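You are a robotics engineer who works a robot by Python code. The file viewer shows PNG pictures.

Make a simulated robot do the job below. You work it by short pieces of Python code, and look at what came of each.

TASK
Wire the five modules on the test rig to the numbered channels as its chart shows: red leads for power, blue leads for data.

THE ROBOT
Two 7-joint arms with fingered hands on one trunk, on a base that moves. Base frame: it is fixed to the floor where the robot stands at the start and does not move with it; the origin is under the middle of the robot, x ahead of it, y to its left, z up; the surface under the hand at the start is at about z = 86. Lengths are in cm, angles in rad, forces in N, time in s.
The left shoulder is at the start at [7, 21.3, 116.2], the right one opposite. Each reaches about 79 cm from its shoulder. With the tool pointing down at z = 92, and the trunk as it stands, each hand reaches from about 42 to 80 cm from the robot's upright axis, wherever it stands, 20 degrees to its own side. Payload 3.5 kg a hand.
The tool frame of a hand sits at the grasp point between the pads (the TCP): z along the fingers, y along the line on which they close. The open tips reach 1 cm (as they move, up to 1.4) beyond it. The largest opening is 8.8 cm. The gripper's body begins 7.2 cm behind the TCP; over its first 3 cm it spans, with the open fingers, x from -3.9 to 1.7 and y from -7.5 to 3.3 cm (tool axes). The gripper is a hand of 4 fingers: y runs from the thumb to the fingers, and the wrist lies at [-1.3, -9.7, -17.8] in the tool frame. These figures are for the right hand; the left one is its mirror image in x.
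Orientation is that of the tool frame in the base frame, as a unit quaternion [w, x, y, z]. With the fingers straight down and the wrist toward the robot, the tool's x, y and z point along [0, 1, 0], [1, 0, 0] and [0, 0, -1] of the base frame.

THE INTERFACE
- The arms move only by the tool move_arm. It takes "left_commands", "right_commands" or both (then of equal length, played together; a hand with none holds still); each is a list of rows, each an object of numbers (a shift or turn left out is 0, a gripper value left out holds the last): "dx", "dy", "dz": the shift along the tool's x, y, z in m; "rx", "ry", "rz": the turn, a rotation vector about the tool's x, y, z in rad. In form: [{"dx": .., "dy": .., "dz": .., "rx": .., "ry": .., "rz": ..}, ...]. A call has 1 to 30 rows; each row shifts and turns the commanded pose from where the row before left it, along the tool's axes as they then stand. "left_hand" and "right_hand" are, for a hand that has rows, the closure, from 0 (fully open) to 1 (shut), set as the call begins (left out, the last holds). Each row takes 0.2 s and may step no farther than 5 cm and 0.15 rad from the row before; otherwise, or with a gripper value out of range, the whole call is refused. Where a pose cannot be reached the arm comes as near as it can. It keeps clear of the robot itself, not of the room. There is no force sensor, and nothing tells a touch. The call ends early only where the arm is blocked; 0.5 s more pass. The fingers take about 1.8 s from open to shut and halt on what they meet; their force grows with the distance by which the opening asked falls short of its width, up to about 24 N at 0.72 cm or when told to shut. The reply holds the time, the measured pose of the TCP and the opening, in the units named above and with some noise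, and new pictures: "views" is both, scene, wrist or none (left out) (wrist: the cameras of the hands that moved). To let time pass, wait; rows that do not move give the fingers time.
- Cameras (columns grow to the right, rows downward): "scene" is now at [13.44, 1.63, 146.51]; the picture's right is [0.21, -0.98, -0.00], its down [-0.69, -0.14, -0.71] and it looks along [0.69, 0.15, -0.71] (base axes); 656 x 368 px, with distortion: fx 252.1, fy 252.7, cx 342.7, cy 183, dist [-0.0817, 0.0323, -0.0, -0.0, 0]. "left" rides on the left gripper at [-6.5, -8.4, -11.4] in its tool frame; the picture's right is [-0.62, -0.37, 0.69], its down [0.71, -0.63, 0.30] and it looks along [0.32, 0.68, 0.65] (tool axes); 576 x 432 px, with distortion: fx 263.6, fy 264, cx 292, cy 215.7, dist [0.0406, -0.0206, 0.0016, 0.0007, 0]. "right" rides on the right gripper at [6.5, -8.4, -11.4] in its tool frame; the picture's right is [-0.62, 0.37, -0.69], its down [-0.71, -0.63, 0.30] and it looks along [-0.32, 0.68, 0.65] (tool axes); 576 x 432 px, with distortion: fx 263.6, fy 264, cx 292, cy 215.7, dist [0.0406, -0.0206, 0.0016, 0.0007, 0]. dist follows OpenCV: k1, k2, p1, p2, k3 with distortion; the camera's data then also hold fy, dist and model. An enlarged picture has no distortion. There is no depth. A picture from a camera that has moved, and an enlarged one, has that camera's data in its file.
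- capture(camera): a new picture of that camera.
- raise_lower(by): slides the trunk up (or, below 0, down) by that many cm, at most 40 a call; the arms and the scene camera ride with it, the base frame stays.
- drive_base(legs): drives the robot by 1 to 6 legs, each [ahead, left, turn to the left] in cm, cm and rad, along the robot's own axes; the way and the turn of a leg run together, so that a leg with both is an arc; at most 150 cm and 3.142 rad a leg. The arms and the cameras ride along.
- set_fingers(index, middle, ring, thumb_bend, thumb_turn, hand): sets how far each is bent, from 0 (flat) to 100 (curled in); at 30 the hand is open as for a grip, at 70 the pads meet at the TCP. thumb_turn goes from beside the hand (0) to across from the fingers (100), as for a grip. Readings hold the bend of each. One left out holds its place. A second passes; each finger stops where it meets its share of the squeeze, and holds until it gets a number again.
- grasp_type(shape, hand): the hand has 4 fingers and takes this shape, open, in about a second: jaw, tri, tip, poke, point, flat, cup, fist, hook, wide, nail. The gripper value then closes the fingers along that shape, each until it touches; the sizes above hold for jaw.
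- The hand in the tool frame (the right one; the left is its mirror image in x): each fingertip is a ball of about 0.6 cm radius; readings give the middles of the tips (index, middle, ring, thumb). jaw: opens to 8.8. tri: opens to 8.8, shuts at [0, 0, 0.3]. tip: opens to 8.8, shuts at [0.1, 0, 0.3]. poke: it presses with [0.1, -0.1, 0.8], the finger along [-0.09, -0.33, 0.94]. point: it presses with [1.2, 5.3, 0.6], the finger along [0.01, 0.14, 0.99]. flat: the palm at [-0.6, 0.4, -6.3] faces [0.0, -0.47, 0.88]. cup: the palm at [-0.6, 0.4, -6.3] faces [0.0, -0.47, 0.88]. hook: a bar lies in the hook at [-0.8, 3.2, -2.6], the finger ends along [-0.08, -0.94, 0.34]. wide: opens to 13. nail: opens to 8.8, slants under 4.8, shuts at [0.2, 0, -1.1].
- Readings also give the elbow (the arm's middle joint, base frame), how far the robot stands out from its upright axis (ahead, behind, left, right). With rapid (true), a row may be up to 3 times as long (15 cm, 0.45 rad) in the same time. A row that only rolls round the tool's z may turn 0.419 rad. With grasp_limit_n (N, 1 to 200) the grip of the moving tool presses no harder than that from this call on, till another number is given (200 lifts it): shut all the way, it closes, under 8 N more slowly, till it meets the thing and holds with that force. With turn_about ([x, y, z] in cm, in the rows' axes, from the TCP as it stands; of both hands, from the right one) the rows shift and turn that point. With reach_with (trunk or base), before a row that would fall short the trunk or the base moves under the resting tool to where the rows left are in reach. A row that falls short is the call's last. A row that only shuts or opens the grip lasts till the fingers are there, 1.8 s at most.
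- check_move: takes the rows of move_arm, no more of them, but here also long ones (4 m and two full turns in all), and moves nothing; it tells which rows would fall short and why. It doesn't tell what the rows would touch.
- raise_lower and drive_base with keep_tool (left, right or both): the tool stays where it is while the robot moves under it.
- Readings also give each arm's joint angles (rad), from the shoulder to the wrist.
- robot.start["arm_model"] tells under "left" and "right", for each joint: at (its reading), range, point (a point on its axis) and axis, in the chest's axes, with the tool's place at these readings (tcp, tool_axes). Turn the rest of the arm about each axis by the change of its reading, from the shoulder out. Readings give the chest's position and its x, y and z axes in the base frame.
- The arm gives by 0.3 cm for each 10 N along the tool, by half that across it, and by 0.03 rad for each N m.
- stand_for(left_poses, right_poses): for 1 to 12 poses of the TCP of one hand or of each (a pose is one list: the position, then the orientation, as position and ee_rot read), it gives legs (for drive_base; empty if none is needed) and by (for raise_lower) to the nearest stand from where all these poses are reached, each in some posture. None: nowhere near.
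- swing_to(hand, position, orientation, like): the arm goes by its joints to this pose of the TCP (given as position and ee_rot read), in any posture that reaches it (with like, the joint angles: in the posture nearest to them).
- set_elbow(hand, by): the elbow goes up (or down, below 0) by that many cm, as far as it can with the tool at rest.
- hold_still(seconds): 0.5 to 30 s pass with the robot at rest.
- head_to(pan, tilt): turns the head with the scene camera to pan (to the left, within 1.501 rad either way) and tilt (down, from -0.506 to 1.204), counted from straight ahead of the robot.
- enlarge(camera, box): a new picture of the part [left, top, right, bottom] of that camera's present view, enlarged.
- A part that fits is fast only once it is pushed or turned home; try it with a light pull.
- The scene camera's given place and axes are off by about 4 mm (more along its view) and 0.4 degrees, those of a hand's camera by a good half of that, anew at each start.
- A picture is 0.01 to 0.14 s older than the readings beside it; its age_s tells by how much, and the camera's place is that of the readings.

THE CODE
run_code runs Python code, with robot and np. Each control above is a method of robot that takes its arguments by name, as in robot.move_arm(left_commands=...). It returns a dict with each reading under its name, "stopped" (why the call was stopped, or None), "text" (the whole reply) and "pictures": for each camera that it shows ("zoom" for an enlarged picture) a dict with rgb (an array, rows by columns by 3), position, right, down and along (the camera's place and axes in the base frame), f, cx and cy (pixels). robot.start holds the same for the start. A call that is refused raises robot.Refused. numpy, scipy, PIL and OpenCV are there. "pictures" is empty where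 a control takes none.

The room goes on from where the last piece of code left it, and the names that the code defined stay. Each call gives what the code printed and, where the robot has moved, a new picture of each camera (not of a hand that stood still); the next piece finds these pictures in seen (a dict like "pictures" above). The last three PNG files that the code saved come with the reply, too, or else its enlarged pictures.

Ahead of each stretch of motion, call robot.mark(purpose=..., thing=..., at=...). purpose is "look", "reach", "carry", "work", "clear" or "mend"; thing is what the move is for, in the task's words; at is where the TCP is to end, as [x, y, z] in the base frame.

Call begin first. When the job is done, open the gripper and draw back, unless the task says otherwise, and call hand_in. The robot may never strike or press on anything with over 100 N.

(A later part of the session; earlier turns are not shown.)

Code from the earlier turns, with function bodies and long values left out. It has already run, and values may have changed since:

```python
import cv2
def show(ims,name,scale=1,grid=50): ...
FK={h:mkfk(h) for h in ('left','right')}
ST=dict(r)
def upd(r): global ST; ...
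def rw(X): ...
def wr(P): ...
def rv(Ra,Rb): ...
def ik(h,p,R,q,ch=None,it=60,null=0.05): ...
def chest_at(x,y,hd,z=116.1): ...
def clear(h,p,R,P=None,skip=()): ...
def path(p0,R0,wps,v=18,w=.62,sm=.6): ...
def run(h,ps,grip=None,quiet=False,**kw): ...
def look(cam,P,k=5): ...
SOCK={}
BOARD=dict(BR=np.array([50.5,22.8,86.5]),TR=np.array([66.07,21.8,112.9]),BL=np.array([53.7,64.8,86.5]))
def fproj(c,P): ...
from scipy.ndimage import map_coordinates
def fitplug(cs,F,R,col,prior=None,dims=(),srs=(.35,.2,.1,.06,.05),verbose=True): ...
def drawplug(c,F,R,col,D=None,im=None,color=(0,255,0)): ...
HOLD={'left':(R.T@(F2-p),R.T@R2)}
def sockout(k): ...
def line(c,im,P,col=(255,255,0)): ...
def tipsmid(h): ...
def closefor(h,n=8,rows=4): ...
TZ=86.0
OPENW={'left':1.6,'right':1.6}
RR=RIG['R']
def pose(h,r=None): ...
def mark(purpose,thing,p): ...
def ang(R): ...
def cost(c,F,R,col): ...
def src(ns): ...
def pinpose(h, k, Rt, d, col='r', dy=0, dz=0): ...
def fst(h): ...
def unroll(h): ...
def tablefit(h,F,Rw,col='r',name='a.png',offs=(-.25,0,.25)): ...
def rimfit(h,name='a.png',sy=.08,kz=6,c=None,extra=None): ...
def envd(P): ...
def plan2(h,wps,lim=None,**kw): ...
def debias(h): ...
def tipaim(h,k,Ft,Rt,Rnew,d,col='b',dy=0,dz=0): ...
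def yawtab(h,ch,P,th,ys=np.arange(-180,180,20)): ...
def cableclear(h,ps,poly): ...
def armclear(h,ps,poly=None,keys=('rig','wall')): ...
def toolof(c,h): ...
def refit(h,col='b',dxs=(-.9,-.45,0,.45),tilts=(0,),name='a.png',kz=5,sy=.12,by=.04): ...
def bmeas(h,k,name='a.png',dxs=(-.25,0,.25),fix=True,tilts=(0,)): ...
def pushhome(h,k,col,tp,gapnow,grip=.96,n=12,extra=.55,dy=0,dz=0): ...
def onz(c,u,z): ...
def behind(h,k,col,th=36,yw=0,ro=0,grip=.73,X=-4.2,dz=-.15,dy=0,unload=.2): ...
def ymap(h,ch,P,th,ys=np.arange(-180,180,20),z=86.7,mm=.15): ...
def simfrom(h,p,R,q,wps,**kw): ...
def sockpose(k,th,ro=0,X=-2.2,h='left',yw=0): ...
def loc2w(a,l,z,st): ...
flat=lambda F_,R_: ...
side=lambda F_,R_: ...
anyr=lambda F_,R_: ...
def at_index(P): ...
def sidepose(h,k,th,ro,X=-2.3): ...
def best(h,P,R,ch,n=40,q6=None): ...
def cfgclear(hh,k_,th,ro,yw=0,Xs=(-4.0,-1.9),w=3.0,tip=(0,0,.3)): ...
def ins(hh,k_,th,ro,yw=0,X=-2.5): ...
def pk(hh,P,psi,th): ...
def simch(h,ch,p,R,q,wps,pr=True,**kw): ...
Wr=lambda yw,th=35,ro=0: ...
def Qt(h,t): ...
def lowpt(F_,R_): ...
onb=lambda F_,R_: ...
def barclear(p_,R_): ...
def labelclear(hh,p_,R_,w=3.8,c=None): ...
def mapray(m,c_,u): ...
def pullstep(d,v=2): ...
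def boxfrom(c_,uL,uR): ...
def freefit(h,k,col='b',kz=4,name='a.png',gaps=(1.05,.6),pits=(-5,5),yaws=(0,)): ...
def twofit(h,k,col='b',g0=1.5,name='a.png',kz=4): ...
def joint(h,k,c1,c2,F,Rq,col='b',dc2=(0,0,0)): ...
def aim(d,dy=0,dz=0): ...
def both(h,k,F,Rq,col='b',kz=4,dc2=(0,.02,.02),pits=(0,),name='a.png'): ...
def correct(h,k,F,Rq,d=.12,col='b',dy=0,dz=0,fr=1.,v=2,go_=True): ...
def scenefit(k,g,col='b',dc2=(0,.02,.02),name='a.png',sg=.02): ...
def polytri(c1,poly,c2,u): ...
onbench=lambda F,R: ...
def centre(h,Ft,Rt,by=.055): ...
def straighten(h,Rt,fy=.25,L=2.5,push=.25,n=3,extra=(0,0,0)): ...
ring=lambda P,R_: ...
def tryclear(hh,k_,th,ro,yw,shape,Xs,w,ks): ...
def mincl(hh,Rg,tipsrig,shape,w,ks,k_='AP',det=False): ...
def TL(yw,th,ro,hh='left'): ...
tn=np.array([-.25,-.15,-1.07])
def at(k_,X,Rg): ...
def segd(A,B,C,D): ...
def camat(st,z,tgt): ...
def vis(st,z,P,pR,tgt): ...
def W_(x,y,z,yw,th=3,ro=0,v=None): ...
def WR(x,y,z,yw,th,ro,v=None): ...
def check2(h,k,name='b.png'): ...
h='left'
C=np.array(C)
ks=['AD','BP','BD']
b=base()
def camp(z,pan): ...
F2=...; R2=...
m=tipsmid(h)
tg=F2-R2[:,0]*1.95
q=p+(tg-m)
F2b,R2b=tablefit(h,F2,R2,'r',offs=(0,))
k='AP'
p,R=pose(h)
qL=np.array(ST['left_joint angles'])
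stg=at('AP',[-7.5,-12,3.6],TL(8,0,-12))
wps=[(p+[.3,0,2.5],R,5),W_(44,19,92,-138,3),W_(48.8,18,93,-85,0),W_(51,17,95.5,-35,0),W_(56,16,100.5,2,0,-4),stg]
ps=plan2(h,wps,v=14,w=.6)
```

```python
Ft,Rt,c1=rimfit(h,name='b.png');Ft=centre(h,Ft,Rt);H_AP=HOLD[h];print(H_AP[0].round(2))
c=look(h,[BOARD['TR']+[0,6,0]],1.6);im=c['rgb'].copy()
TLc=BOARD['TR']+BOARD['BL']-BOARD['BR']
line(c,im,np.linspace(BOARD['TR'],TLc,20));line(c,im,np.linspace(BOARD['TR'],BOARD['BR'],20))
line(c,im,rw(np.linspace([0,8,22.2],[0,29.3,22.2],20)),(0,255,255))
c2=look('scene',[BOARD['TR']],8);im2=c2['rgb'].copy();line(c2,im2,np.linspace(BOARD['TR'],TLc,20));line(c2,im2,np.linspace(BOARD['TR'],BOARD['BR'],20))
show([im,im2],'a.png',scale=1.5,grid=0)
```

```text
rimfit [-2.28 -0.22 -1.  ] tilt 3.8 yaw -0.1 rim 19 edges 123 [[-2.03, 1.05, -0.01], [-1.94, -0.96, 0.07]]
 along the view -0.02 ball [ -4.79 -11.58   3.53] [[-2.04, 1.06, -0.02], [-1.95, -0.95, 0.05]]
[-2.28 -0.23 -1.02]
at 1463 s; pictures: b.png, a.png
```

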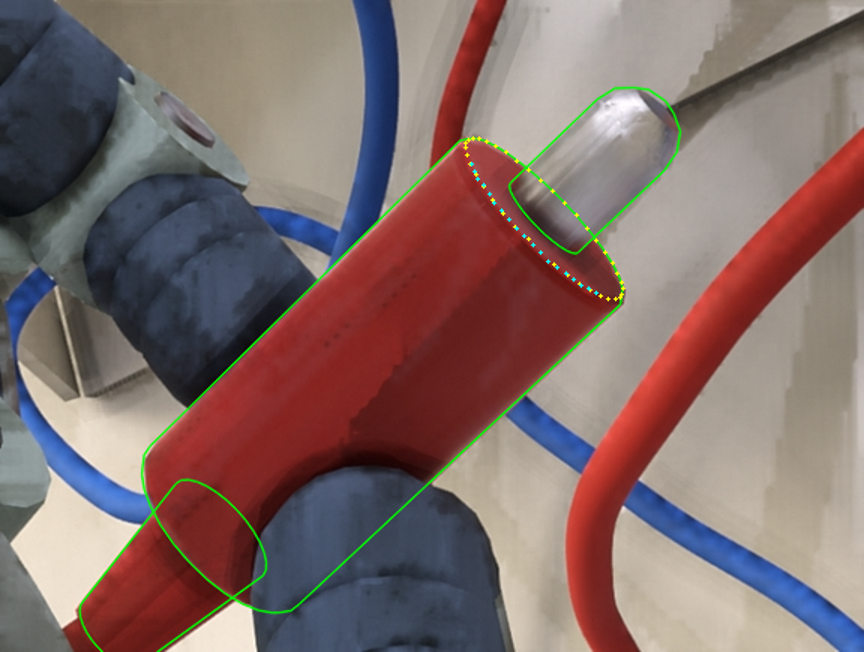

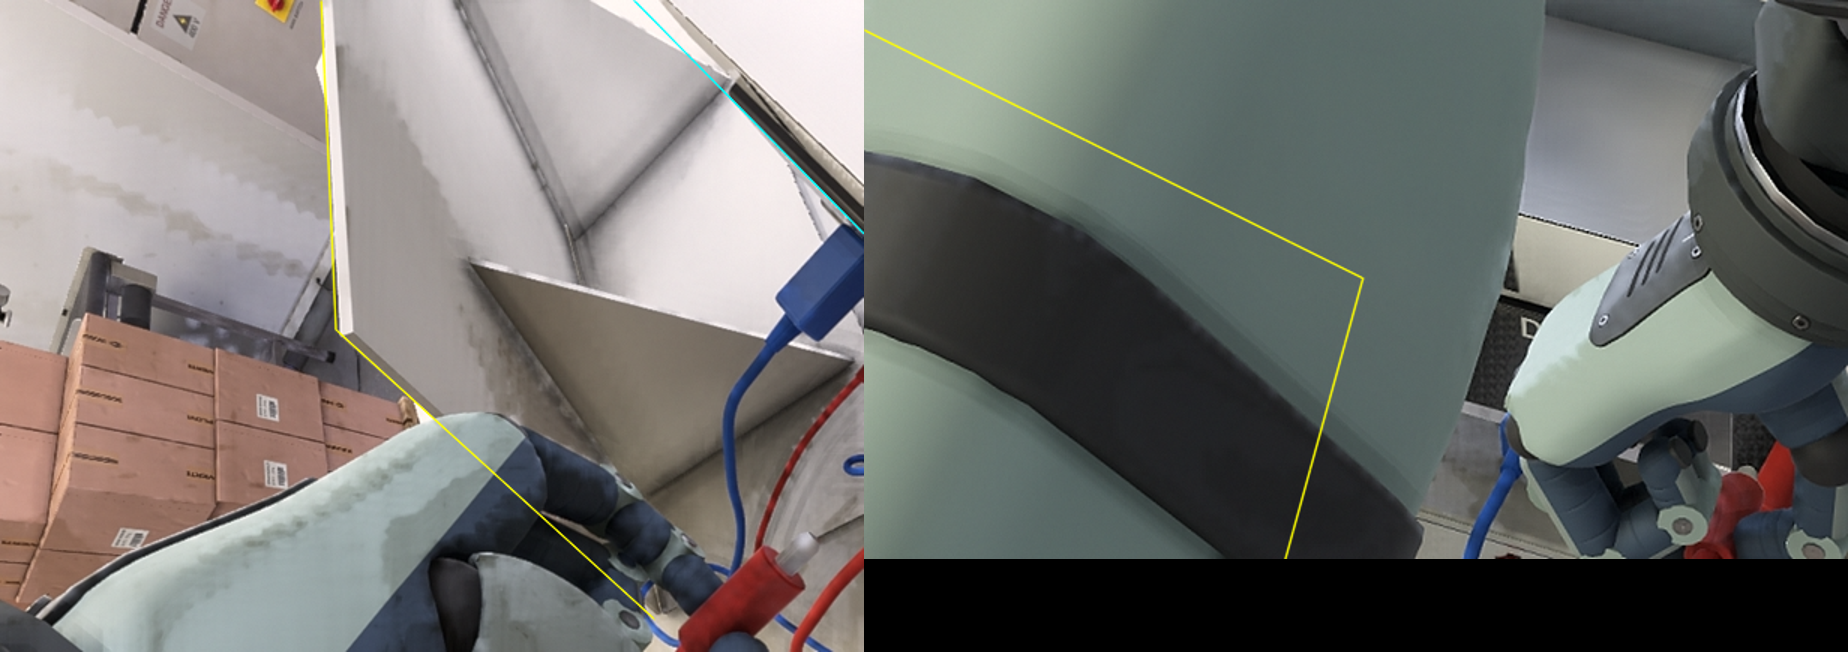

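```python
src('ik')
print(ST['left_elbow'] if 'left_elbow' in ST else [k_ for k_ in ST])
pR=at('AP',[-3.3,0,0],TL(8,0,-16));qL=np.array(ST['left_joint angles']);tgt=rw(SOCK['AP'])
def armvis(P,Cc,tgt): return min(segd(Cc,tgt,P[1],P[3])-6.3,segd(Cc,tgt,P[3],(P[3]+P[4])/2)-5.8,segd(Cc,tgt,(P[3]+P[4])/2,P[5])-4.6)
_,_,Pn=ik(h,*pose(h),qL,it=10,null=0);print('now',Pn[3].round(1),armvis(Pn,C,tgt))
for z in (114,118,122):
  ch=chest_at(*b,z);print('z',z)
  for q2 in (0.1,.3,.5,.7,.9,1.1):
    q0=np.array([2.2,q2,-q2*1.2+.2,1.3,.7-q2,-.7,1.3]);q,e,P=ik(h,*pR,q0,ch,it=80,null=0)
    print('  ',q.round(2),'e %.2f'%e,P[3].round(0),[round(armvis(P,camp(z,pan),tgt),1) for pan in (.3,.72,1.0)],{a:v for a,v in clear(h,*pR,P).items() if a in('rig','board')},round(envd(np.linspace(P[3],P[4],8))['board'].min()-5.5,1))
```

```text
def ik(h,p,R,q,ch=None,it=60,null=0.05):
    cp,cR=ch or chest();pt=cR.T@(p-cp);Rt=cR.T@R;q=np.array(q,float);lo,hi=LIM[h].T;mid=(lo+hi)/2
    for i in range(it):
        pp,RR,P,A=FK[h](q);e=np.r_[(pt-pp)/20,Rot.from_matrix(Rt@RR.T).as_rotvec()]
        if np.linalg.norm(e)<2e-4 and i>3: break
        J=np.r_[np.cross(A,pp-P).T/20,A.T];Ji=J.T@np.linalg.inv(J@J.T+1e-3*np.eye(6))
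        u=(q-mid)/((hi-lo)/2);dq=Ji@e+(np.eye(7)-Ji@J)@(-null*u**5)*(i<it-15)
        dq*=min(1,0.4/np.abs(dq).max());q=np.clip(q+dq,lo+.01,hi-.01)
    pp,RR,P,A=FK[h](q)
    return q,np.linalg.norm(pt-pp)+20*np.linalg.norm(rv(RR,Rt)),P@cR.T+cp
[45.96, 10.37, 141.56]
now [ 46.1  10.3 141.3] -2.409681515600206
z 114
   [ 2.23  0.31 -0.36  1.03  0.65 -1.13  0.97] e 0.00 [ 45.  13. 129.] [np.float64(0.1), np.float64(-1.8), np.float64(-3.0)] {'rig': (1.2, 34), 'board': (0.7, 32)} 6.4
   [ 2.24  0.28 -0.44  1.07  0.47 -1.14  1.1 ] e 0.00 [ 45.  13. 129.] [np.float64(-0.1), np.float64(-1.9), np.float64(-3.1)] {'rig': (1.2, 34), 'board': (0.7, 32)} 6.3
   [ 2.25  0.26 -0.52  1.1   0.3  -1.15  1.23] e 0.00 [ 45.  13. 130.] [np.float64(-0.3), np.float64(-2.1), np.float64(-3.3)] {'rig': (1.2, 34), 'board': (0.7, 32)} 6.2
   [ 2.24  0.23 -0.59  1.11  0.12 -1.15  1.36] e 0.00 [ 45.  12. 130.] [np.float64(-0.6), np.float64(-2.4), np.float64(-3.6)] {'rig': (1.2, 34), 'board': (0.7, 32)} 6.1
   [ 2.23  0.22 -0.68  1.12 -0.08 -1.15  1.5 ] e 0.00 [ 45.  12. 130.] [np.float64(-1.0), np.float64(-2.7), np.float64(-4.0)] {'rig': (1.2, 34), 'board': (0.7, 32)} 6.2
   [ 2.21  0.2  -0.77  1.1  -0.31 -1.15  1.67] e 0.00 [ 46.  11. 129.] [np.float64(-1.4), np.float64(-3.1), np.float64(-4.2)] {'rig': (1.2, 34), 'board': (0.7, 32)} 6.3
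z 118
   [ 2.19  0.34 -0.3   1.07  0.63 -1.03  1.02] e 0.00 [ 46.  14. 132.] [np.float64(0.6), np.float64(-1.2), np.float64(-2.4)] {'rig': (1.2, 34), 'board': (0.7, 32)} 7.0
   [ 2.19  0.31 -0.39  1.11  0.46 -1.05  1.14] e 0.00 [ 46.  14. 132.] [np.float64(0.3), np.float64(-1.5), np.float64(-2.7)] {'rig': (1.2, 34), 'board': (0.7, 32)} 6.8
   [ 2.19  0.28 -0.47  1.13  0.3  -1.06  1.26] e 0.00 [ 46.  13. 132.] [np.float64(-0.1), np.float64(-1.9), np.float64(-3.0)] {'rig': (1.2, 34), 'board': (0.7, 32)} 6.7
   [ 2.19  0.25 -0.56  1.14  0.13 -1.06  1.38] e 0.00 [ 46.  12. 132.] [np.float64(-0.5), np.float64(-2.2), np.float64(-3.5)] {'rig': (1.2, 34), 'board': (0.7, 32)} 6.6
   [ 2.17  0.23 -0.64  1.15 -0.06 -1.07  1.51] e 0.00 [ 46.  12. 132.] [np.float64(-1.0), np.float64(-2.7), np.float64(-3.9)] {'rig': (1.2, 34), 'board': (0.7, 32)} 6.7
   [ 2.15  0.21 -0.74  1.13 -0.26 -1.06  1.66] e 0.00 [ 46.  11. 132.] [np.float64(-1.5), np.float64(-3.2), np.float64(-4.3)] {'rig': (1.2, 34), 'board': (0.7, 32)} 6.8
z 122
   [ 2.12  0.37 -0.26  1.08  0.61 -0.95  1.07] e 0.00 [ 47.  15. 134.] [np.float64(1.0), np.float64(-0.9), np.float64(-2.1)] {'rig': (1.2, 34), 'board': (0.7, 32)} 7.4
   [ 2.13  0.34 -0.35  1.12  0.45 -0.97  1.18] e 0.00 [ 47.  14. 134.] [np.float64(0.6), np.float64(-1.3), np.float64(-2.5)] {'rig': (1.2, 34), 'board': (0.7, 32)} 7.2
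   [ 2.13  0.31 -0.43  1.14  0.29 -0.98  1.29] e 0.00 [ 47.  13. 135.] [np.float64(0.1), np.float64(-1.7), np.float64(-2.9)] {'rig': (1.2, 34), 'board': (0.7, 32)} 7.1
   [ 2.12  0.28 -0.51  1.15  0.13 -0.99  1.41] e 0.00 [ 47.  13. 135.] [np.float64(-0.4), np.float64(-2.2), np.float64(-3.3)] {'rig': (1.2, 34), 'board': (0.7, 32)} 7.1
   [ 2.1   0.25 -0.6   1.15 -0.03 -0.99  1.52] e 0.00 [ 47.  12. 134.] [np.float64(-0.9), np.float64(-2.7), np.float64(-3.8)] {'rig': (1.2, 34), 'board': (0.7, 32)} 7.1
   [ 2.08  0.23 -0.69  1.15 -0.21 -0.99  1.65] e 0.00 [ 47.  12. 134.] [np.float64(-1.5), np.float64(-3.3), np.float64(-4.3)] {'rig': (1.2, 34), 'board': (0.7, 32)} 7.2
at 1463 s; pictures: none, as the robot has not moved
```

```python
def nullsweep(h,pR,q,ch,sgn,n=8,step=.2):
    o=[];v0=None
    for i in range(n):
        q,e,P=ik(h,*pR,q,ch,it=40,null=0);o.append((q.copy(),e,P))
        pp,_,Pp,A=FK[h](q);J=np.r_[np.cross(A,pp-Pp).T/20,A.T];v=np.linalg.svd(J)[2][-1]
        v=v*(np.sign(v[1])*sgn if v0 is None else np.sign(v@v0));v0=v;q=q+v*step
    return o
for z in (118,):
  ch=chest_at(*b,z)
  for q,e,P in nullsweep(h,pR,qL,ch,1,n=9,step=.25):
    print('  ',q.round(2),'e %.2f'%e,P[3].round(0),[float(round(armvis(P,camp(z,pan),tgt),1)) for pan in (.3,.55,.72,1.0)],round(envd(np.linspace(P[3],P[4],8))['board'].min()-5.5,1))
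pr,Rr=pose('right');print(clear('right',pr-[0,0,9.5],Rr))
```

```text
[ 2.16  0.38 -0.18  0.99  0.86 -1.    0.84] e 0.00 [ 46.  15. 131.] [0.8, -0.2, -0.9, -2.0] 7.3
   [ 2.12  0.41 -0.08  0.92  1.03 -0.97  0.71] e 0.00 [ 47.  15. 130.] [0.8, -0.2, -0.9, -2.1] 7.7
   [ 2.08  0.44  0.01  0.83  1.18 -0.93  0.58] e 0.00 [ 47.  16. 129.] [0.6, -0.4, -1.1, -2.2] 8.1
   [ 2.03  0.46  0.11  0.72  1.32 -0.89  0.45] e 0.00 [ 48.  16. 127.] [-0.0, -0.9, -1.6, -2.6] 8.2
   [ 1.96  0.46  0.18  0.58  1.43 -0.86  0.32] e 0.00 [ 48.  16. 126.] [-1.1, -1.9, -2.5, -3.5] 8.2
   [ 1.95  0.45  0.19  0.55  1.46 -0.86  0.29] e 0.01 [ 48.  16. 125.] [-1.4, -2.3, -2.8, -3.7] 8.2
   [ 1.95  0.45  0.19  0.55  1.46 -0.86  0.29] e 0.01 [ 48.  16. 125.] [-1.4, -2.3, -2.8, -3.7] 8.2
   [ 1.95  0.45  0.19  0.55  1.46 -0.86  0.29] e 0.01 [ 48.  16. 125.] [-1.4, -2.3, -2.8, -3.7] 8.2
   [ 1.95  0.45  0.19  0.55  1.46 -0.86  0.29] e 0.01 [ 48.  16. 125.] [-1.4, -2.3, -2.8, -3.7] 8.2
{'rig': (35.3, 36), 'board': (57.2, 0), 'table': (5.1, 43), 'wall': (15.5, 41), 'box': (34.2, 0)}
at 1463 s; pictures: none, as the robot has not moved
```

```python
mark('look','socket A power: line of sight past the left arm',pose(h)[0])
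r=upd(robot.raise_lower(by=-9.5,keep_tool='left'));print(r['stopped'],ST['chest position'],pose(h)[0],pose('right')[0],np.round(ST['left_joint angles'],2))
r=upd(robot.head_to(pan=.36,tilt=.68))
c=look('scene',[rw(SOCK['AP'])],8);im=c['rgb'].copy();line(c,im,sockout('AP'));show([im],'a.png',scale=1.5,grid=0)
```

```text
None [8.59, -10.74, 117.97] [ 66.71  17.05 105.24] [ 32.74 -39.94  90.5 ] [ 2.36  0.18 -0.01  1.32  1.03 -0.94  1.02]
at 1466 s; pictures: scene, right, a.png
```

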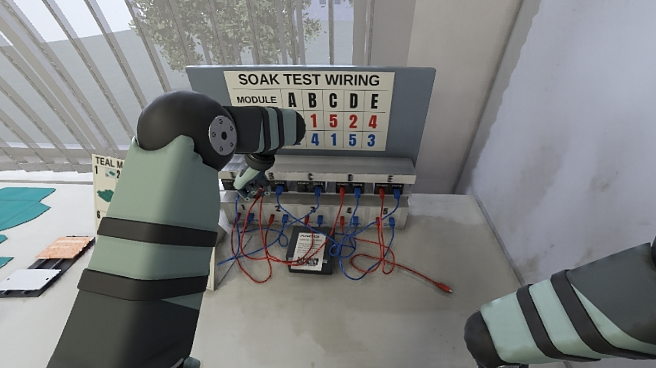

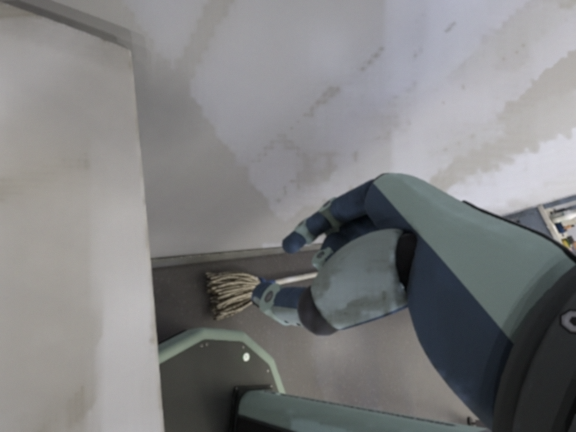

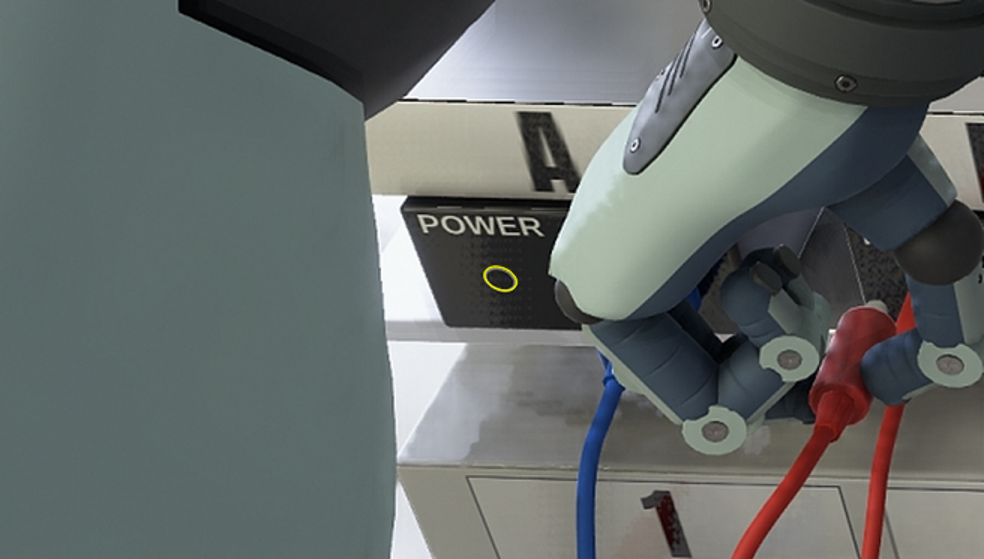

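```python
cA=look('scene',[rw(SOCK['AP'])],24);im=cA['rgb'].copy();line(cA,im,sockout('AP'));show([im,cA['rgb']],'a.png',scale=1.3,grid=0)
def tipsof(pR): return wr(pR[0]+pR[1]@tn)-SOCK['AP']
for o_ in ((8,0,-16),(6,0,-14),(4,-1,-14),(4,-3,-14),(2,-3,-14)):
    Rt_=TL(*o_);pR=pinpose(h,'AP',Rt_,.5);t_=tipsof(pR);pR2=pinpose(h,'AP',Rt_,-.45)
    print(o_,t_.round(2),ang(Rt_@HOLD[h][1]),mincl(h,Rt_,t_,'nail',1.4,ks,det=True),mincl(h,Rt_,tipsof(pR2),'nail',1.4,ks,det=True))
```

```text
(8, 0, -16) [-3.49 -0.26  0.18] yaw 6.6 pitch -5.9 roll -15.9 {'rig': (1.4, 34), 'board': (0.8, 17), 'AD': (0.8, 44)} {'rig': (0.5, 34), 'board': (1.3, 32), 'AD': (0.7, 44)}
(6, 0, -14) [-3.5  -0.18  0.15] yaw 4.8 pitch -5.1 roll -14.0 {'rig': (1.5, 34), 'board': (0.6, 17), 'AD': (0.7, 44)} {'rig': (0.6, 34), 'board': (1.3, 17), 'AD': (0.6, 44)}
(4, -1, -14) [-3.5  -0.07  0.17] yaw 2.6 pitch -5.6 roll -14.0 {'rig': (1.6, 34), 'board': (0.6, 17), 'AD': (0.8, 44)} {'rig': (0.6, 34), 'board': (1.2, 17), 'AD': (0.7, 44)}
(4, -3, -14) [-3.49 -0.05  0.26] yaw 2.1 pitch -7.6 roll -14.1 {'rig': (1.4, 34), 'board': (0.8, 32), 'AD': (0.9, 44)} {'rig': (0.4, 34), 'board': (1.3, 46), 'AD': (0.8, 44)}
(2, -3, -14) [-3.49  0.04  0.24] yaw 0.2 pitch -7.1 roll -14.1 {'rig': (1.5, 34), 'board': (0.7, 32), 'AD': (0.9, 44)} {'rig': (0.5, 34), 'board': (1.2, 46), 'AD': (0.8, 44)}
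at 1466 s; pictures: a.png
```

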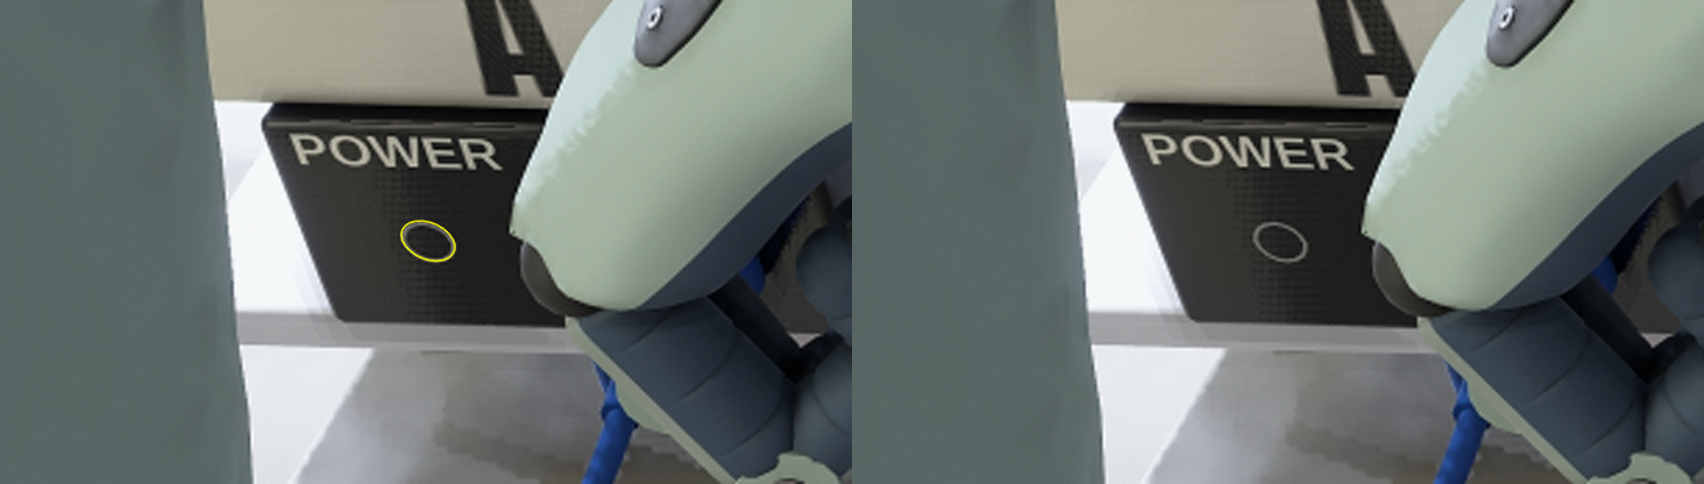

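```python
Rt_=TL(5,-1.5,-14);p,R=pose(h)
def scan(ps,w=1.4):
    for p_,R_ in ps:
        t_=tipsof((p_,R_));f,Q=HOLD[h];Fw=p_+R_@f;a_=(R_@Q)[:,0];pts=wr(np.array([Fw+a_*s for s in(-3.6,-2.5,-1.5,-.5,0,.7)]));rad=np.array([.3,.65,.65,.65,.65,.28])
        pc=min(min(np.hypot(np.maximum(np.linalg.norm(pts[:,1:]-SOCK[kk][1:],axis=1)-.85,0),np.maximum(-3.8-pts[:,0],0))-rad) for kk in ks)
        print(t_.round(1),mincl(h,R_,t_,'nail',w,ks,det=True),'plug-plug %.1f pinX %.2f'%(pc,pts[-1,0]+.27))
wps=[at('AP',[-4.6,-10.5,3.0],TL(7,-1,-13)),at('AP',[-3.75,-7.5,2.7],Rt_),at('AP',[-3.6,-3,2.6],Rt_),at('AP',[-3.6,-.4,2.3],Rt_),at('AP',[-3.55,-.1,1.2],Rt_),pinpose(h,'AP',Rt_,.5)]
ps=plan2(h,wps,v=5,sm=.4,lim=dict(board=.4));scan(ps)
```

```text
sim rows 18 err 0.00 margin 0.46 q [ 2.17  0.35 -0.28  1.04  0.73 -1.01  0.89] elbow [ 46.  14. 131.] {'rig': (1.5, 34, 16), 'board': (0.8, 31, 14), 'table': (15.8, 40, 17), 'wall': (56.5, 49, 0), 'box': (13.9, 43, 0)} 
check: every row is in reach 
[ -7.4 -11.9   3.6] {} plug-plug 2.5 pinX -4.44
[ -6.7 -11.5   3.4] {} plug-plug 2.0 pinX -3.73
[ -5.8 -11.1   3.3] {} plug-plug 1.6 pinX -2.85
[ -5.  -10.7   3.1] {} plug-plug 1.5 pinX -2.00
[-4.5 -9.9  2.9] {} plug-plug 1.6 pinX -1.46
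[-4.2 -9.   2.9] {} plug-plug 1.9 pinX -1.18
[-3.9 -8.1  2.8] {'AD': (1.8, 41)} plug-plug 2.5 pinX -0.92
[-3.7 -7.1  2.7] {'board': (2.0, 32), 'AD': (1.5, 41)} plug-plug 2.3 pinX -0.75
[-3.7 -6.1  2.7] {'board': (1.8, 32), 'AD': (1.4, 40)} plug-plug 1.6 pinX -0.71
[-3.7 -5.1  2.6] {'board': (1.6, 32), 'AD': (1.3, 40)} plug-plug 1.2 pinX -0.68
[-3.6 -4.1  2.6] {'board': (1.5, 31), 'AD': (1.5, 40)} plug-plug 1.0 pinX -0.64
[-3.6 -3.2  2.6] {'board': (1.3, 31), 'AD': (1.7, 43)} plug-plug 1.2 pinX -0.61
[-3.6 -2.2  2.5] {'board': (1.1, 31), 'AD': (1.8, 43)} plug-plug 1.7 pinX -0.61
[-3.6 -1.2  2.4] {'board': (0.9, 31)} plug-plug 2.3 pinX -0.60
[-3.6 -0.4  2. ] {'board': (0.8, 31)} plug-plug 2.8 pinX -0.59
[-3.5 -0.1  1.2] {'rig': (1.8, 34), 'board': (1.0, 32), 'AD': (1.6, 44)} plug-plug 2.7 pinX -0.55
[-3.5 -0.1  0.4] {'rig': (1.5, 34), 'board': (0.9, 32), 'AD': (0.9, 44)} plug-plug 2.5 pinX -0.51
[-3.5 -0.1  0.2] {'rig': (1.5, 34), 'board': (0.8, 17), 'AD': (0.8, 44)} plug-plug 2.5 pinX -0.50
at 1466 s; pictures: scene
```

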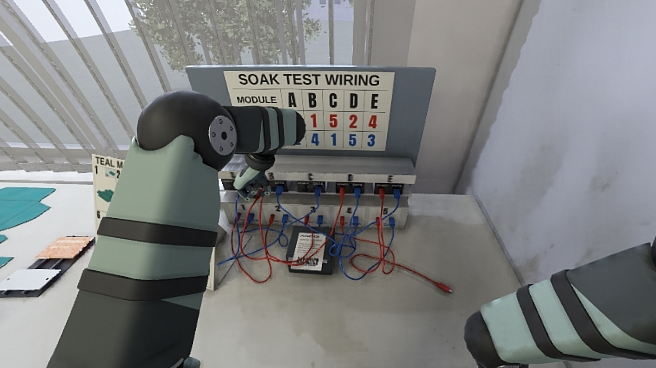

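```python
mark('carry','red plug of channel 3 to module A power',ps[-1][0])
run(h,ps+[ps[-1]]);fst(h)
def aview(name='a.png',kz=24):
    cs=look('scene',[rw(SOCK[k]+[-1.2,0,0])],kz);ch_=look(h,[rw(SOCK[k]+[-2.6,0,0])],4);p,R=toolof(ch_,h);f,Q=HOLD[h];F=p+R@f;Rw=R@Q
    im=drawplug(cs,F,Rw,'r');line(cs,im,sockout(k));im2=drawplug(ch_,F,Rw,'r');line(ch_,im2,rw(np.linspace([0,20,22.2],[0,29.3,22.2],20)),(0,255,255))
    e=wr(F)-SOCK[k];print(' kin front',e.round(2),'ball',(e+(RR.T@Rw)[:,0]*.7).round(2),ang(Rw))
    show([im[:,130:-130],cs['rgb'][:,130:-130],im2],name,scale=1.45,grid=0);return cs,ch_,F,Rw
cs,ch_,F,Rw=aview()
```

```text
t 1470.3 left [ 69.6   29.29 101.82] err [-0.01  0.15  0.09] [-0.1 -0.1  0.2] open 0.76 q [ 2.18  0.38 -0.21  1.02  0.84 -0.97  0.8 ] chest z 117.97
 open 0.76 tips [[-0.3, 0.9, -1.05], [-0.19, -1.27, -1.24]] dist 2.18 bend [74.0, 100.0, 100.0, 50.0, 100.0] t 1470.3
 kin front [-1.45  0.07  0.14] ball [-0.75  0.11  0.06] yaw 3.1 pitch -6.1 roll -14.2
at 1471 s; pictures: scene, left, a.png
```

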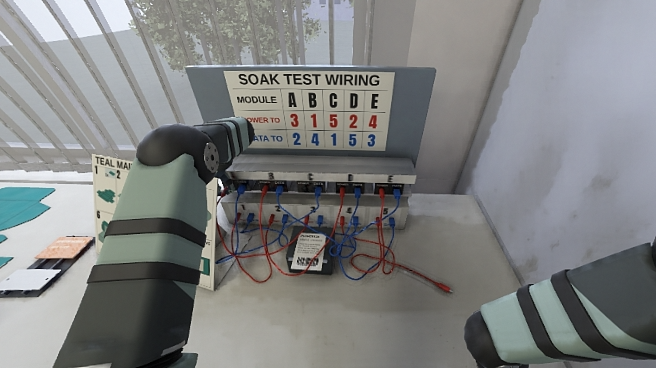

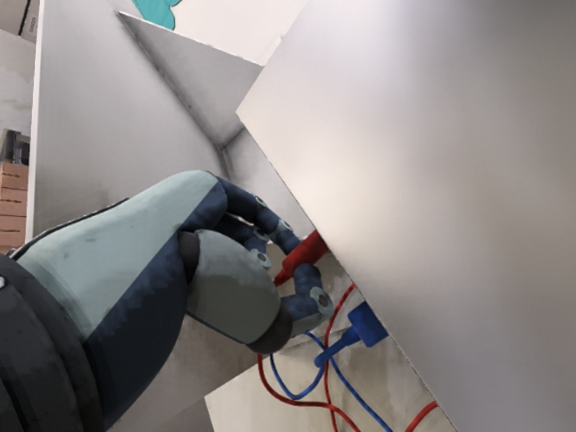

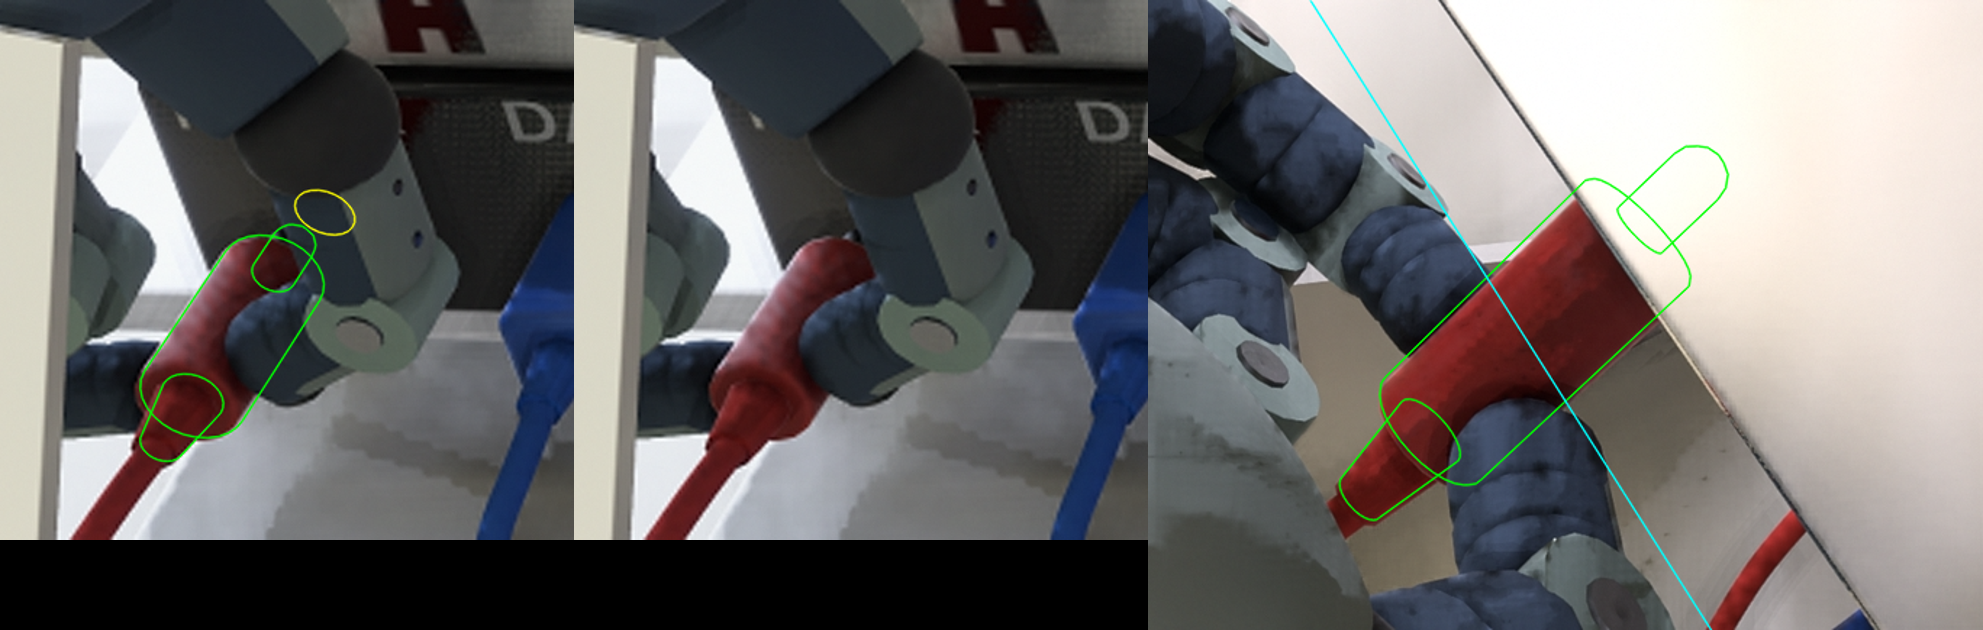

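```python
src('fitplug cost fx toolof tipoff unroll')
c=look(h,[rw(SOCK['AD']+[-2.6,0,0])],5);Fd,Rd,_=fitplug([c],rw(SOCK['AD']),RR,'b',prior=lambda F,R:np.r_[rv(RR,R)/.003,(wr(F)-SOCK['AD'])[2]/.003],srs=(.3,.2,.1,.06,.04),verbose=False)
print((wr(Fd)-SOCK['AD']).round(3),cost(c,Fd,Rd,'b'),(wr(c['position'])-SOCK['AP']).round(2))
show([drawplug(c,Fd,Rd,'b'),c['rgb']],'a.png',scale=1.4,grid=0)
```

```text
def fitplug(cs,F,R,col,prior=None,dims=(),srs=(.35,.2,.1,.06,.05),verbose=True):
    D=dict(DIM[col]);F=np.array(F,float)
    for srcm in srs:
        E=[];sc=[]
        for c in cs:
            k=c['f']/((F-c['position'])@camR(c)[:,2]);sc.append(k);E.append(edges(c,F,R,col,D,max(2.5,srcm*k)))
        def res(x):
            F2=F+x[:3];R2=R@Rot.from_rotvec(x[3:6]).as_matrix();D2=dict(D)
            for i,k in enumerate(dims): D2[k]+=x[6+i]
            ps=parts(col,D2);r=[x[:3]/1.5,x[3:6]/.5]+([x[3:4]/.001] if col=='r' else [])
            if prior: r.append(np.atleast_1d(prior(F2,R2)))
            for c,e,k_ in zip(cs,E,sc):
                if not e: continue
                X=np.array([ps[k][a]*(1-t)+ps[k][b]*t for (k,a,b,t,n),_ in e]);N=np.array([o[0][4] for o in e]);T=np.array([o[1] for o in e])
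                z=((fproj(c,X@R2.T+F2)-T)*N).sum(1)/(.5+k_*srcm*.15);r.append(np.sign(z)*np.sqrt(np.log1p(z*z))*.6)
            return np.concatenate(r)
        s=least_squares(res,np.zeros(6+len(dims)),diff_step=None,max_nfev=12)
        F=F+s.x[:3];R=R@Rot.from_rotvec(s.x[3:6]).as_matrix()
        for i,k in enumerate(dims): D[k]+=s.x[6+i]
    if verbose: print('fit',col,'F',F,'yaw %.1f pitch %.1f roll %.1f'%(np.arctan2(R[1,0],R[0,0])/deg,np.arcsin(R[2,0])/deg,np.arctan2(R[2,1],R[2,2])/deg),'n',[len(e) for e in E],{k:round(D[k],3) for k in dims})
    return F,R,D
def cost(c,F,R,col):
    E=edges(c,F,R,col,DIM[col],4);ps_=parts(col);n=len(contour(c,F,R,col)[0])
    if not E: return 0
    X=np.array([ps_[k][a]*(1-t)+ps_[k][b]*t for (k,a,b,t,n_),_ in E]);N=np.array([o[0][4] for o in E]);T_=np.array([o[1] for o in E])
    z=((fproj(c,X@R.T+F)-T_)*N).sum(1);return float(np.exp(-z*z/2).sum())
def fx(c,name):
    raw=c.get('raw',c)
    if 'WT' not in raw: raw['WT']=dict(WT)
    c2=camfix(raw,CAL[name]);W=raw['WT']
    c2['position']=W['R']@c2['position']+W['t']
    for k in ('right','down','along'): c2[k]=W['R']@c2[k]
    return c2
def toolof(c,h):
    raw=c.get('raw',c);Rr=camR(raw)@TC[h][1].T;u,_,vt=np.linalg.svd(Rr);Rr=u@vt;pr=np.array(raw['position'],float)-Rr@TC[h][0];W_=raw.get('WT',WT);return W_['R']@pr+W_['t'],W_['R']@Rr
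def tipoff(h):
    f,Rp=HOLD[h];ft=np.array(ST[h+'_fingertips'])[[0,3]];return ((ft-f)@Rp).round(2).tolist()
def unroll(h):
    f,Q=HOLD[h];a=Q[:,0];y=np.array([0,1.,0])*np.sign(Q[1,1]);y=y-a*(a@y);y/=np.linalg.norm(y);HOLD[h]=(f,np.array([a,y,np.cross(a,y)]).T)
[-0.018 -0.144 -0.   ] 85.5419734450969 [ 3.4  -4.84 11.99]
at 1471 s; pictures: a.png
```

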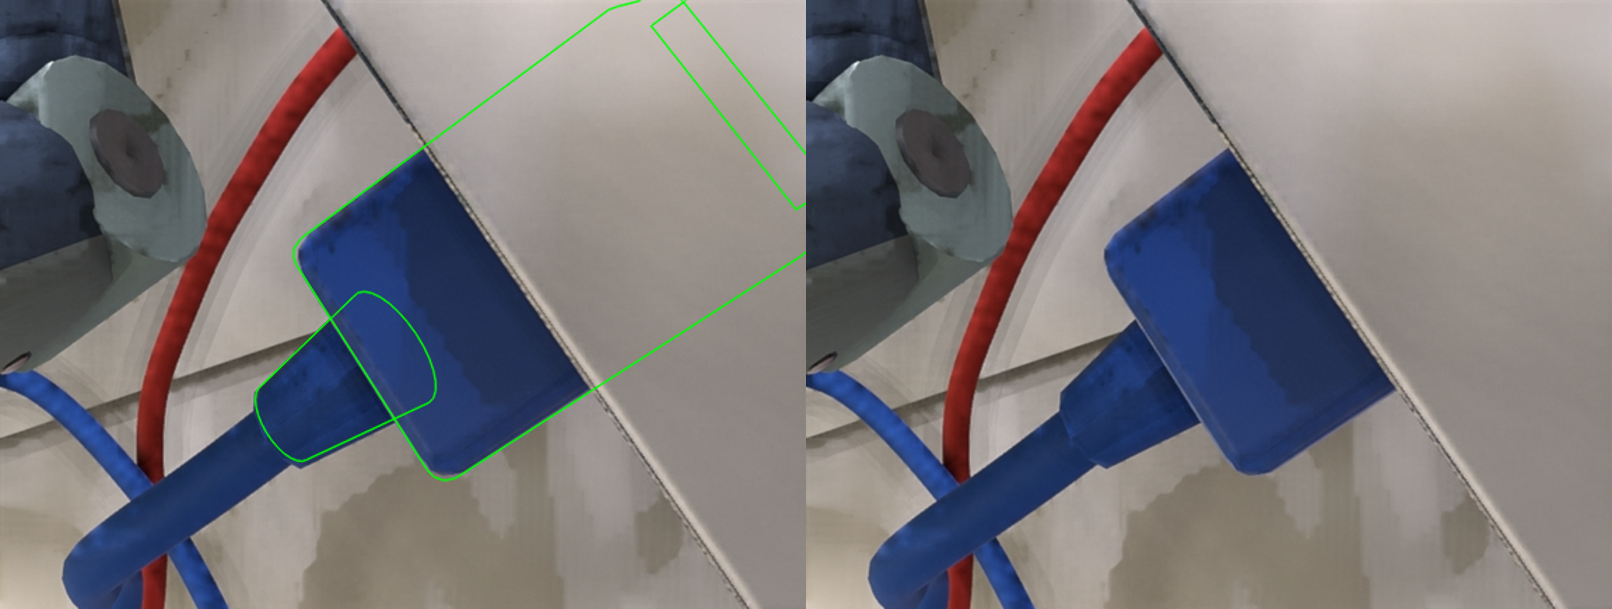

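```python
def shiftc(c,d): c=dict(c);c['position']=c['position']+d;return c
def regscene(c,refs):
    # shift across the view so that seated plugs match
    ds=[]
    for kk in refs:
        col='b' if kk[1]=='D' else 'r';S0=rw(SOCK[kk]);v=S0-c['position'];v/=np.linalg.norm(v)
        F,R,_=fitplug([c],S0,RR,col,prior=lambda F,R:np.r_[rv(RR,R)/.003,(F-S0)@v/.003],srs=(.25,.15,.08,.05,.04),verbose=False);ds.append(S0-F)
    return np.mean(ds,0)
c=look('scene',[rw(SOCK['AP']+[-1.5,-2,0])],18)
print(cA['position'].round(3),c['position'].round(3),cs['position'].round(3))
for cc in (cA,c,cs): print(np.round(cc['along'],4),np.round(cc['right'],4))
d=regscene(c,['AD']);print('scene shift by AD',(d@RR).round(3))
c_=shiftc(c,d);im=drawplug(c_,rw(SOCK['AD']),RR,'b');line(c_,im,sockout('AP'));show([im],'a.png',scale=2,grid=0)
# ring offset in the reference picture
g=cv2.cvtColor(cA['rgb'],cv2.COLOR_RGB2GRAY).astype(np.float32);ring=sockout('AP');best=[]
for dy in np.arange(-.12,.121,.01):
    for dz in np.arange(-.12,.121,.01):
        u=fproj(cA,rw(SOCK['AP'])+(ring-rw(SOCK['AP']))*.93+RR@[0,dy,dz]);best.append((map_coordinates(g,[u[:,1],u[:,0]],order=1).mean() if 'map_coordinates' in globals() else cv2.remap(g,u[None,:,0].astype(np.float32),u[None,:,1].astype(np.float32),cv2.INTER_LINEAR).mean(),dy,dz))
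print(np.round(max(best),2))
```

```text
[ 22.661 -10.148 148.927] [ 22.691 -10.078 148.917] [ 22.691 -10.078 148.917]
[ 0.77  0.1  -0.63] [ 0.134 -0.991  0.006]
[ 0.77  0.1  -0.63] [ 0.134 -0.991  0.007]
[ 0.77  0.1  -0.63] [ 0.134 -0.991  0.007]
scene shift by AD [0.004 0.015 0.015]
[102.92   0.01  -0.03]
at 1471 s; pictures: a.png
```

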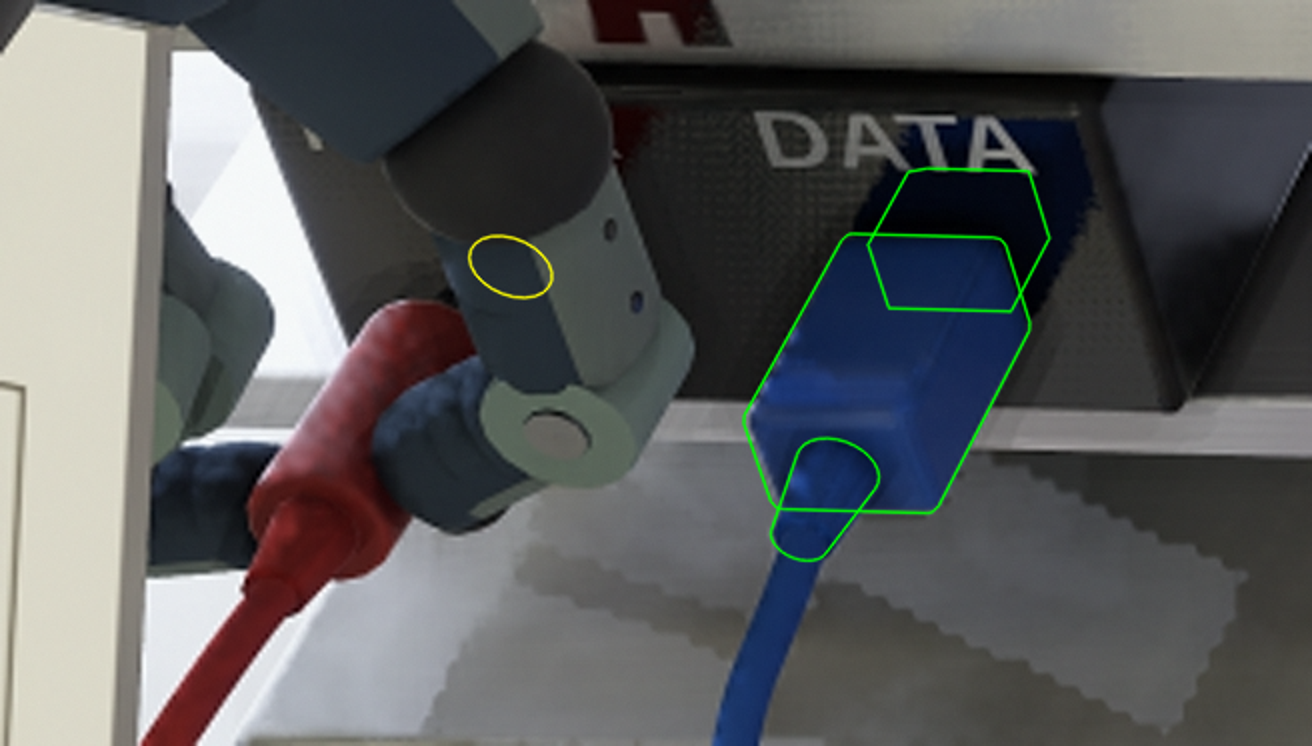

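```python
def ameas(F0=None,R0=None,mouthp=False,name='a.png',ref='AD'):
    c1=look(h,[rw(SOCK[k]+[-2.8,-2,0])],3);S0=rw(SOCK[ref])
    Fd,Rd,_=fitplug([c1],S0,RR,'b',prior=lambda F,R:np.r_[rv(RR,R)/.003,(F-S0)[2]/.003],srs=(.3,.2,.1,.06,.04),verbose=False);d1=S0-Fd
    p,R=toolof(c1,h);c1=shiftc(c1,d1);p=p+d1
    c2=look('scene',[rw(SOCK[k]+[-1.5,-1.7,0])],20);d2=regscene(c2,[ref]);c2=shiftc(c2,d2+RR@[0,-.01,.01])
    if F0 is None: f,Q=HOLD[h];F0=p+R@f;R0=R@Q
    def prior(F,Rw):
        if not mouthp: return []
        a=RR.T@Rw[:,0];e=wr(F)-SOCK[k];t=min(-e[0]/a[0],.7);return (e+a*t)[1:]/.04
    o=[]
    for dx in (-.2,0,.2):
        for dz in (-.15,.15):
            F,Rw,_=fitplug([c1,c2],F0+RR@[dx,0,dz],R0,'r',prior=prior,srs=(.3,.18,.1,.06,.04),verbose=False);o.append((cost(c1,F,Rw,'r'),cost(c2,F,Rw,'r'),F,Rw))
    o.sort(key=lambda t:-t[0]-t[1])
    for s1,s2,F,Rw in o[:3]: e=wr(F)-SOCK[k];print('  %.0f %.0f front'%(s1,s2),e.round(2),'ball',(e+(RR.T@Rw)[:,0]*.7).round(2),ang(Rw))
    s1,s2,F,Rw=o[0];ft=np.array(ST[h+'_fingertips'])[[0,3]]@R.T+p
    print('  shifts',(d1@RR).round(2),(d2@RR).round(2),'tips mid',(wr(ft.mean(0))-SOCK[k]).round(2),'tips on plug',((ft-F)@Rw).round(2).tolist(),mincl(h,R,tipsof((p,R)),'nail',max(ST[h+'_opening'],.6)+.5,ks,det=True))
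    im=drawplug(c2,F,Rw,'r');line(c2,im,sockout(k));u=fproj(c1,np.array([F-Rw[:,0]*1.6]))[0];im1=cv2.getRectSubPix(drawplug(c1,F,Rw,'r'),(300,300),(float(u[0]),float(u[1])))
    show([im[:,100:-130],c2['rgb'][:,100:-130],cv2.resize(im1,(368,368),interpolation=cv2.INTER_CUBIC)],name,scale=1.6,grid=0);ameas.pR=(p,R);return F,Rw
F,Rw=ameas()
```

```text
60 29 front [-1.47  0.18  0.12] ball [-0.77  0.21  0.04] yaw 2.8 pitch -6.3 roll -14.2
  59 30 front [-1.46  0.18  0.12] ball [-0.77  0.21  0.05] yaw 2.7 pitch -6.2 roll -14.2
  58 31 front [-1.46  0.18  0.12] ball [-0.77  0.21  0.04] yaw 2.8 pitch -6.3 roll -14.2
  shifts [0.02 0.15 0.  ] [0.   0.02 0.01] tips mid [-3.46  0.15  0.34] tips on plug [[-1.95, 1.15, -0.08], [-2.06, -1.02, 0.11]] {'rig': (1.5, 34), 'board': (0.6, 32), 'AD': (1.0, 44)}
at 1471 s; pictures: a.png
```

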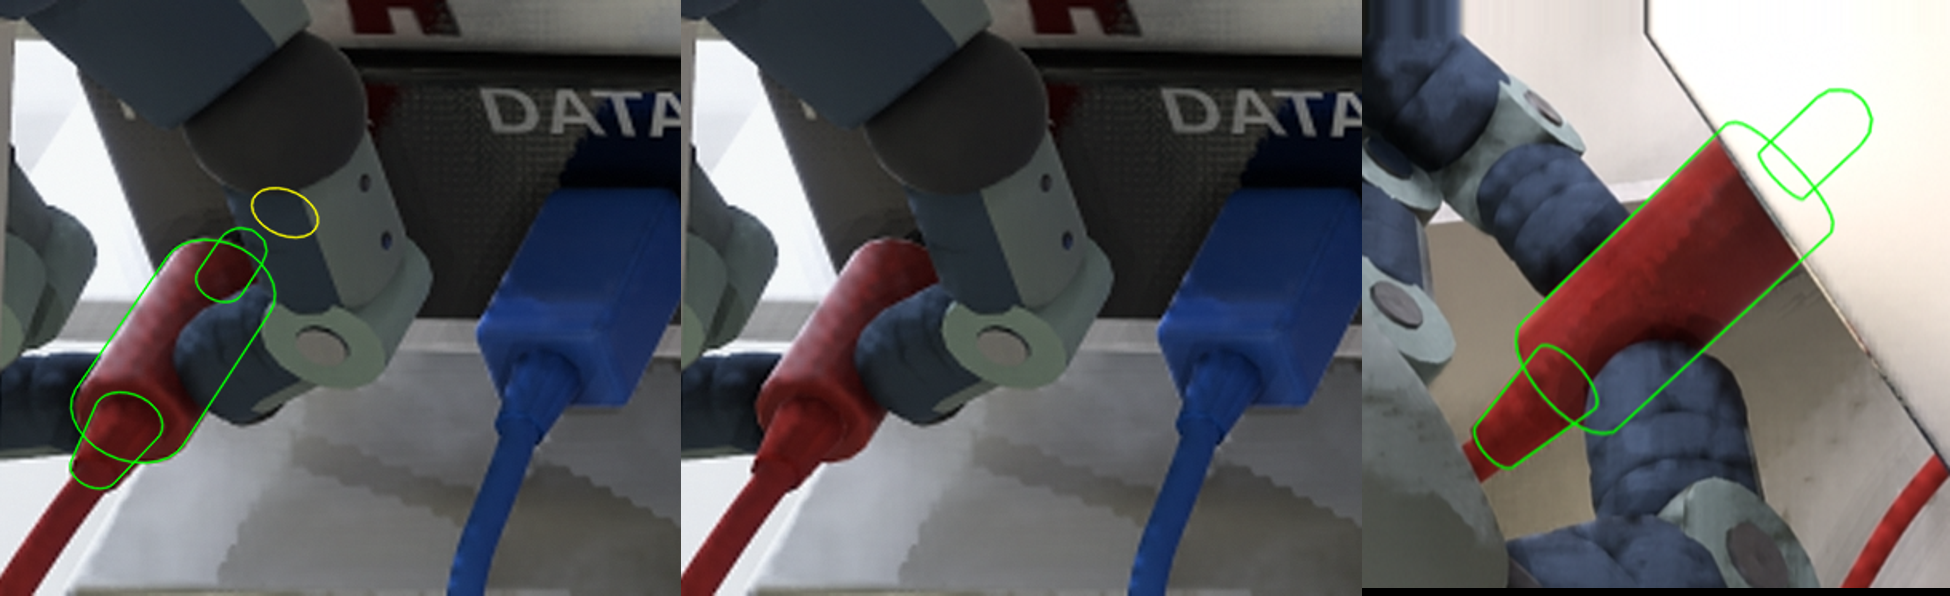

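```python
mark('work','red plug into module A power',pose(h)[0]+RR@[1,0,0])
p,R=pose(h);a=p+RR@[.15,-.23,-.04];q=p+RR@[.4,-.21,-.04]
run(h,path(p,R,[(a,R),(q,R)],v=1.,sm=.2)+[(q,R)]*2);fst(h)
F,Rw=ameas(F+RR@[.4,-.2,0],Rw)
```

```text
t 1471.8 left [ 70.01  29.12 101.72] err [-0.01 -0.   -0.06] [0.1 0.  0.1] open 0.76 q [ 2.16  0.37 -0.22  1.    0.83 -0.99  0.81] chest z 117.97
 open 0.76 tips [[-0.3, 0.78, -1.12], [-0.24, -1.2, -1.19]] dist 1.98 bend [74.0, 100.0, 100.0, 50.0, 100.0] t 1471.8
  39 22 front [-1.09  0.1   0.11] ball [-0.39  0.15  0.06] yaw 4.2 pitch -4.0 roll -14.0
  39 21 front [-1.09  0.1   0.1 ] ball [-0.39  0.16  0.04] yaw 4.3 pitch -4.5 roll -14.0
  38 21 front [-1.09  0.11  0.09] ball [-0.39  0.16  0.03] yaw 4.5 pitch -4.9 roll -14.0
  shifts [-0.03  0.1   0.  ] [0.   0.02 0.02] tips mid [-3.04 -0.04  0.33] tips on plug [[-1.92, 0.97, 0.05], [-2.0, -1.01, 0.12]] {'rig': (1.1, 34), 'board': (0.9, 32), 'AD': (0.8, 44)}
at 1472 s; pictures: scene, left, a.png
```

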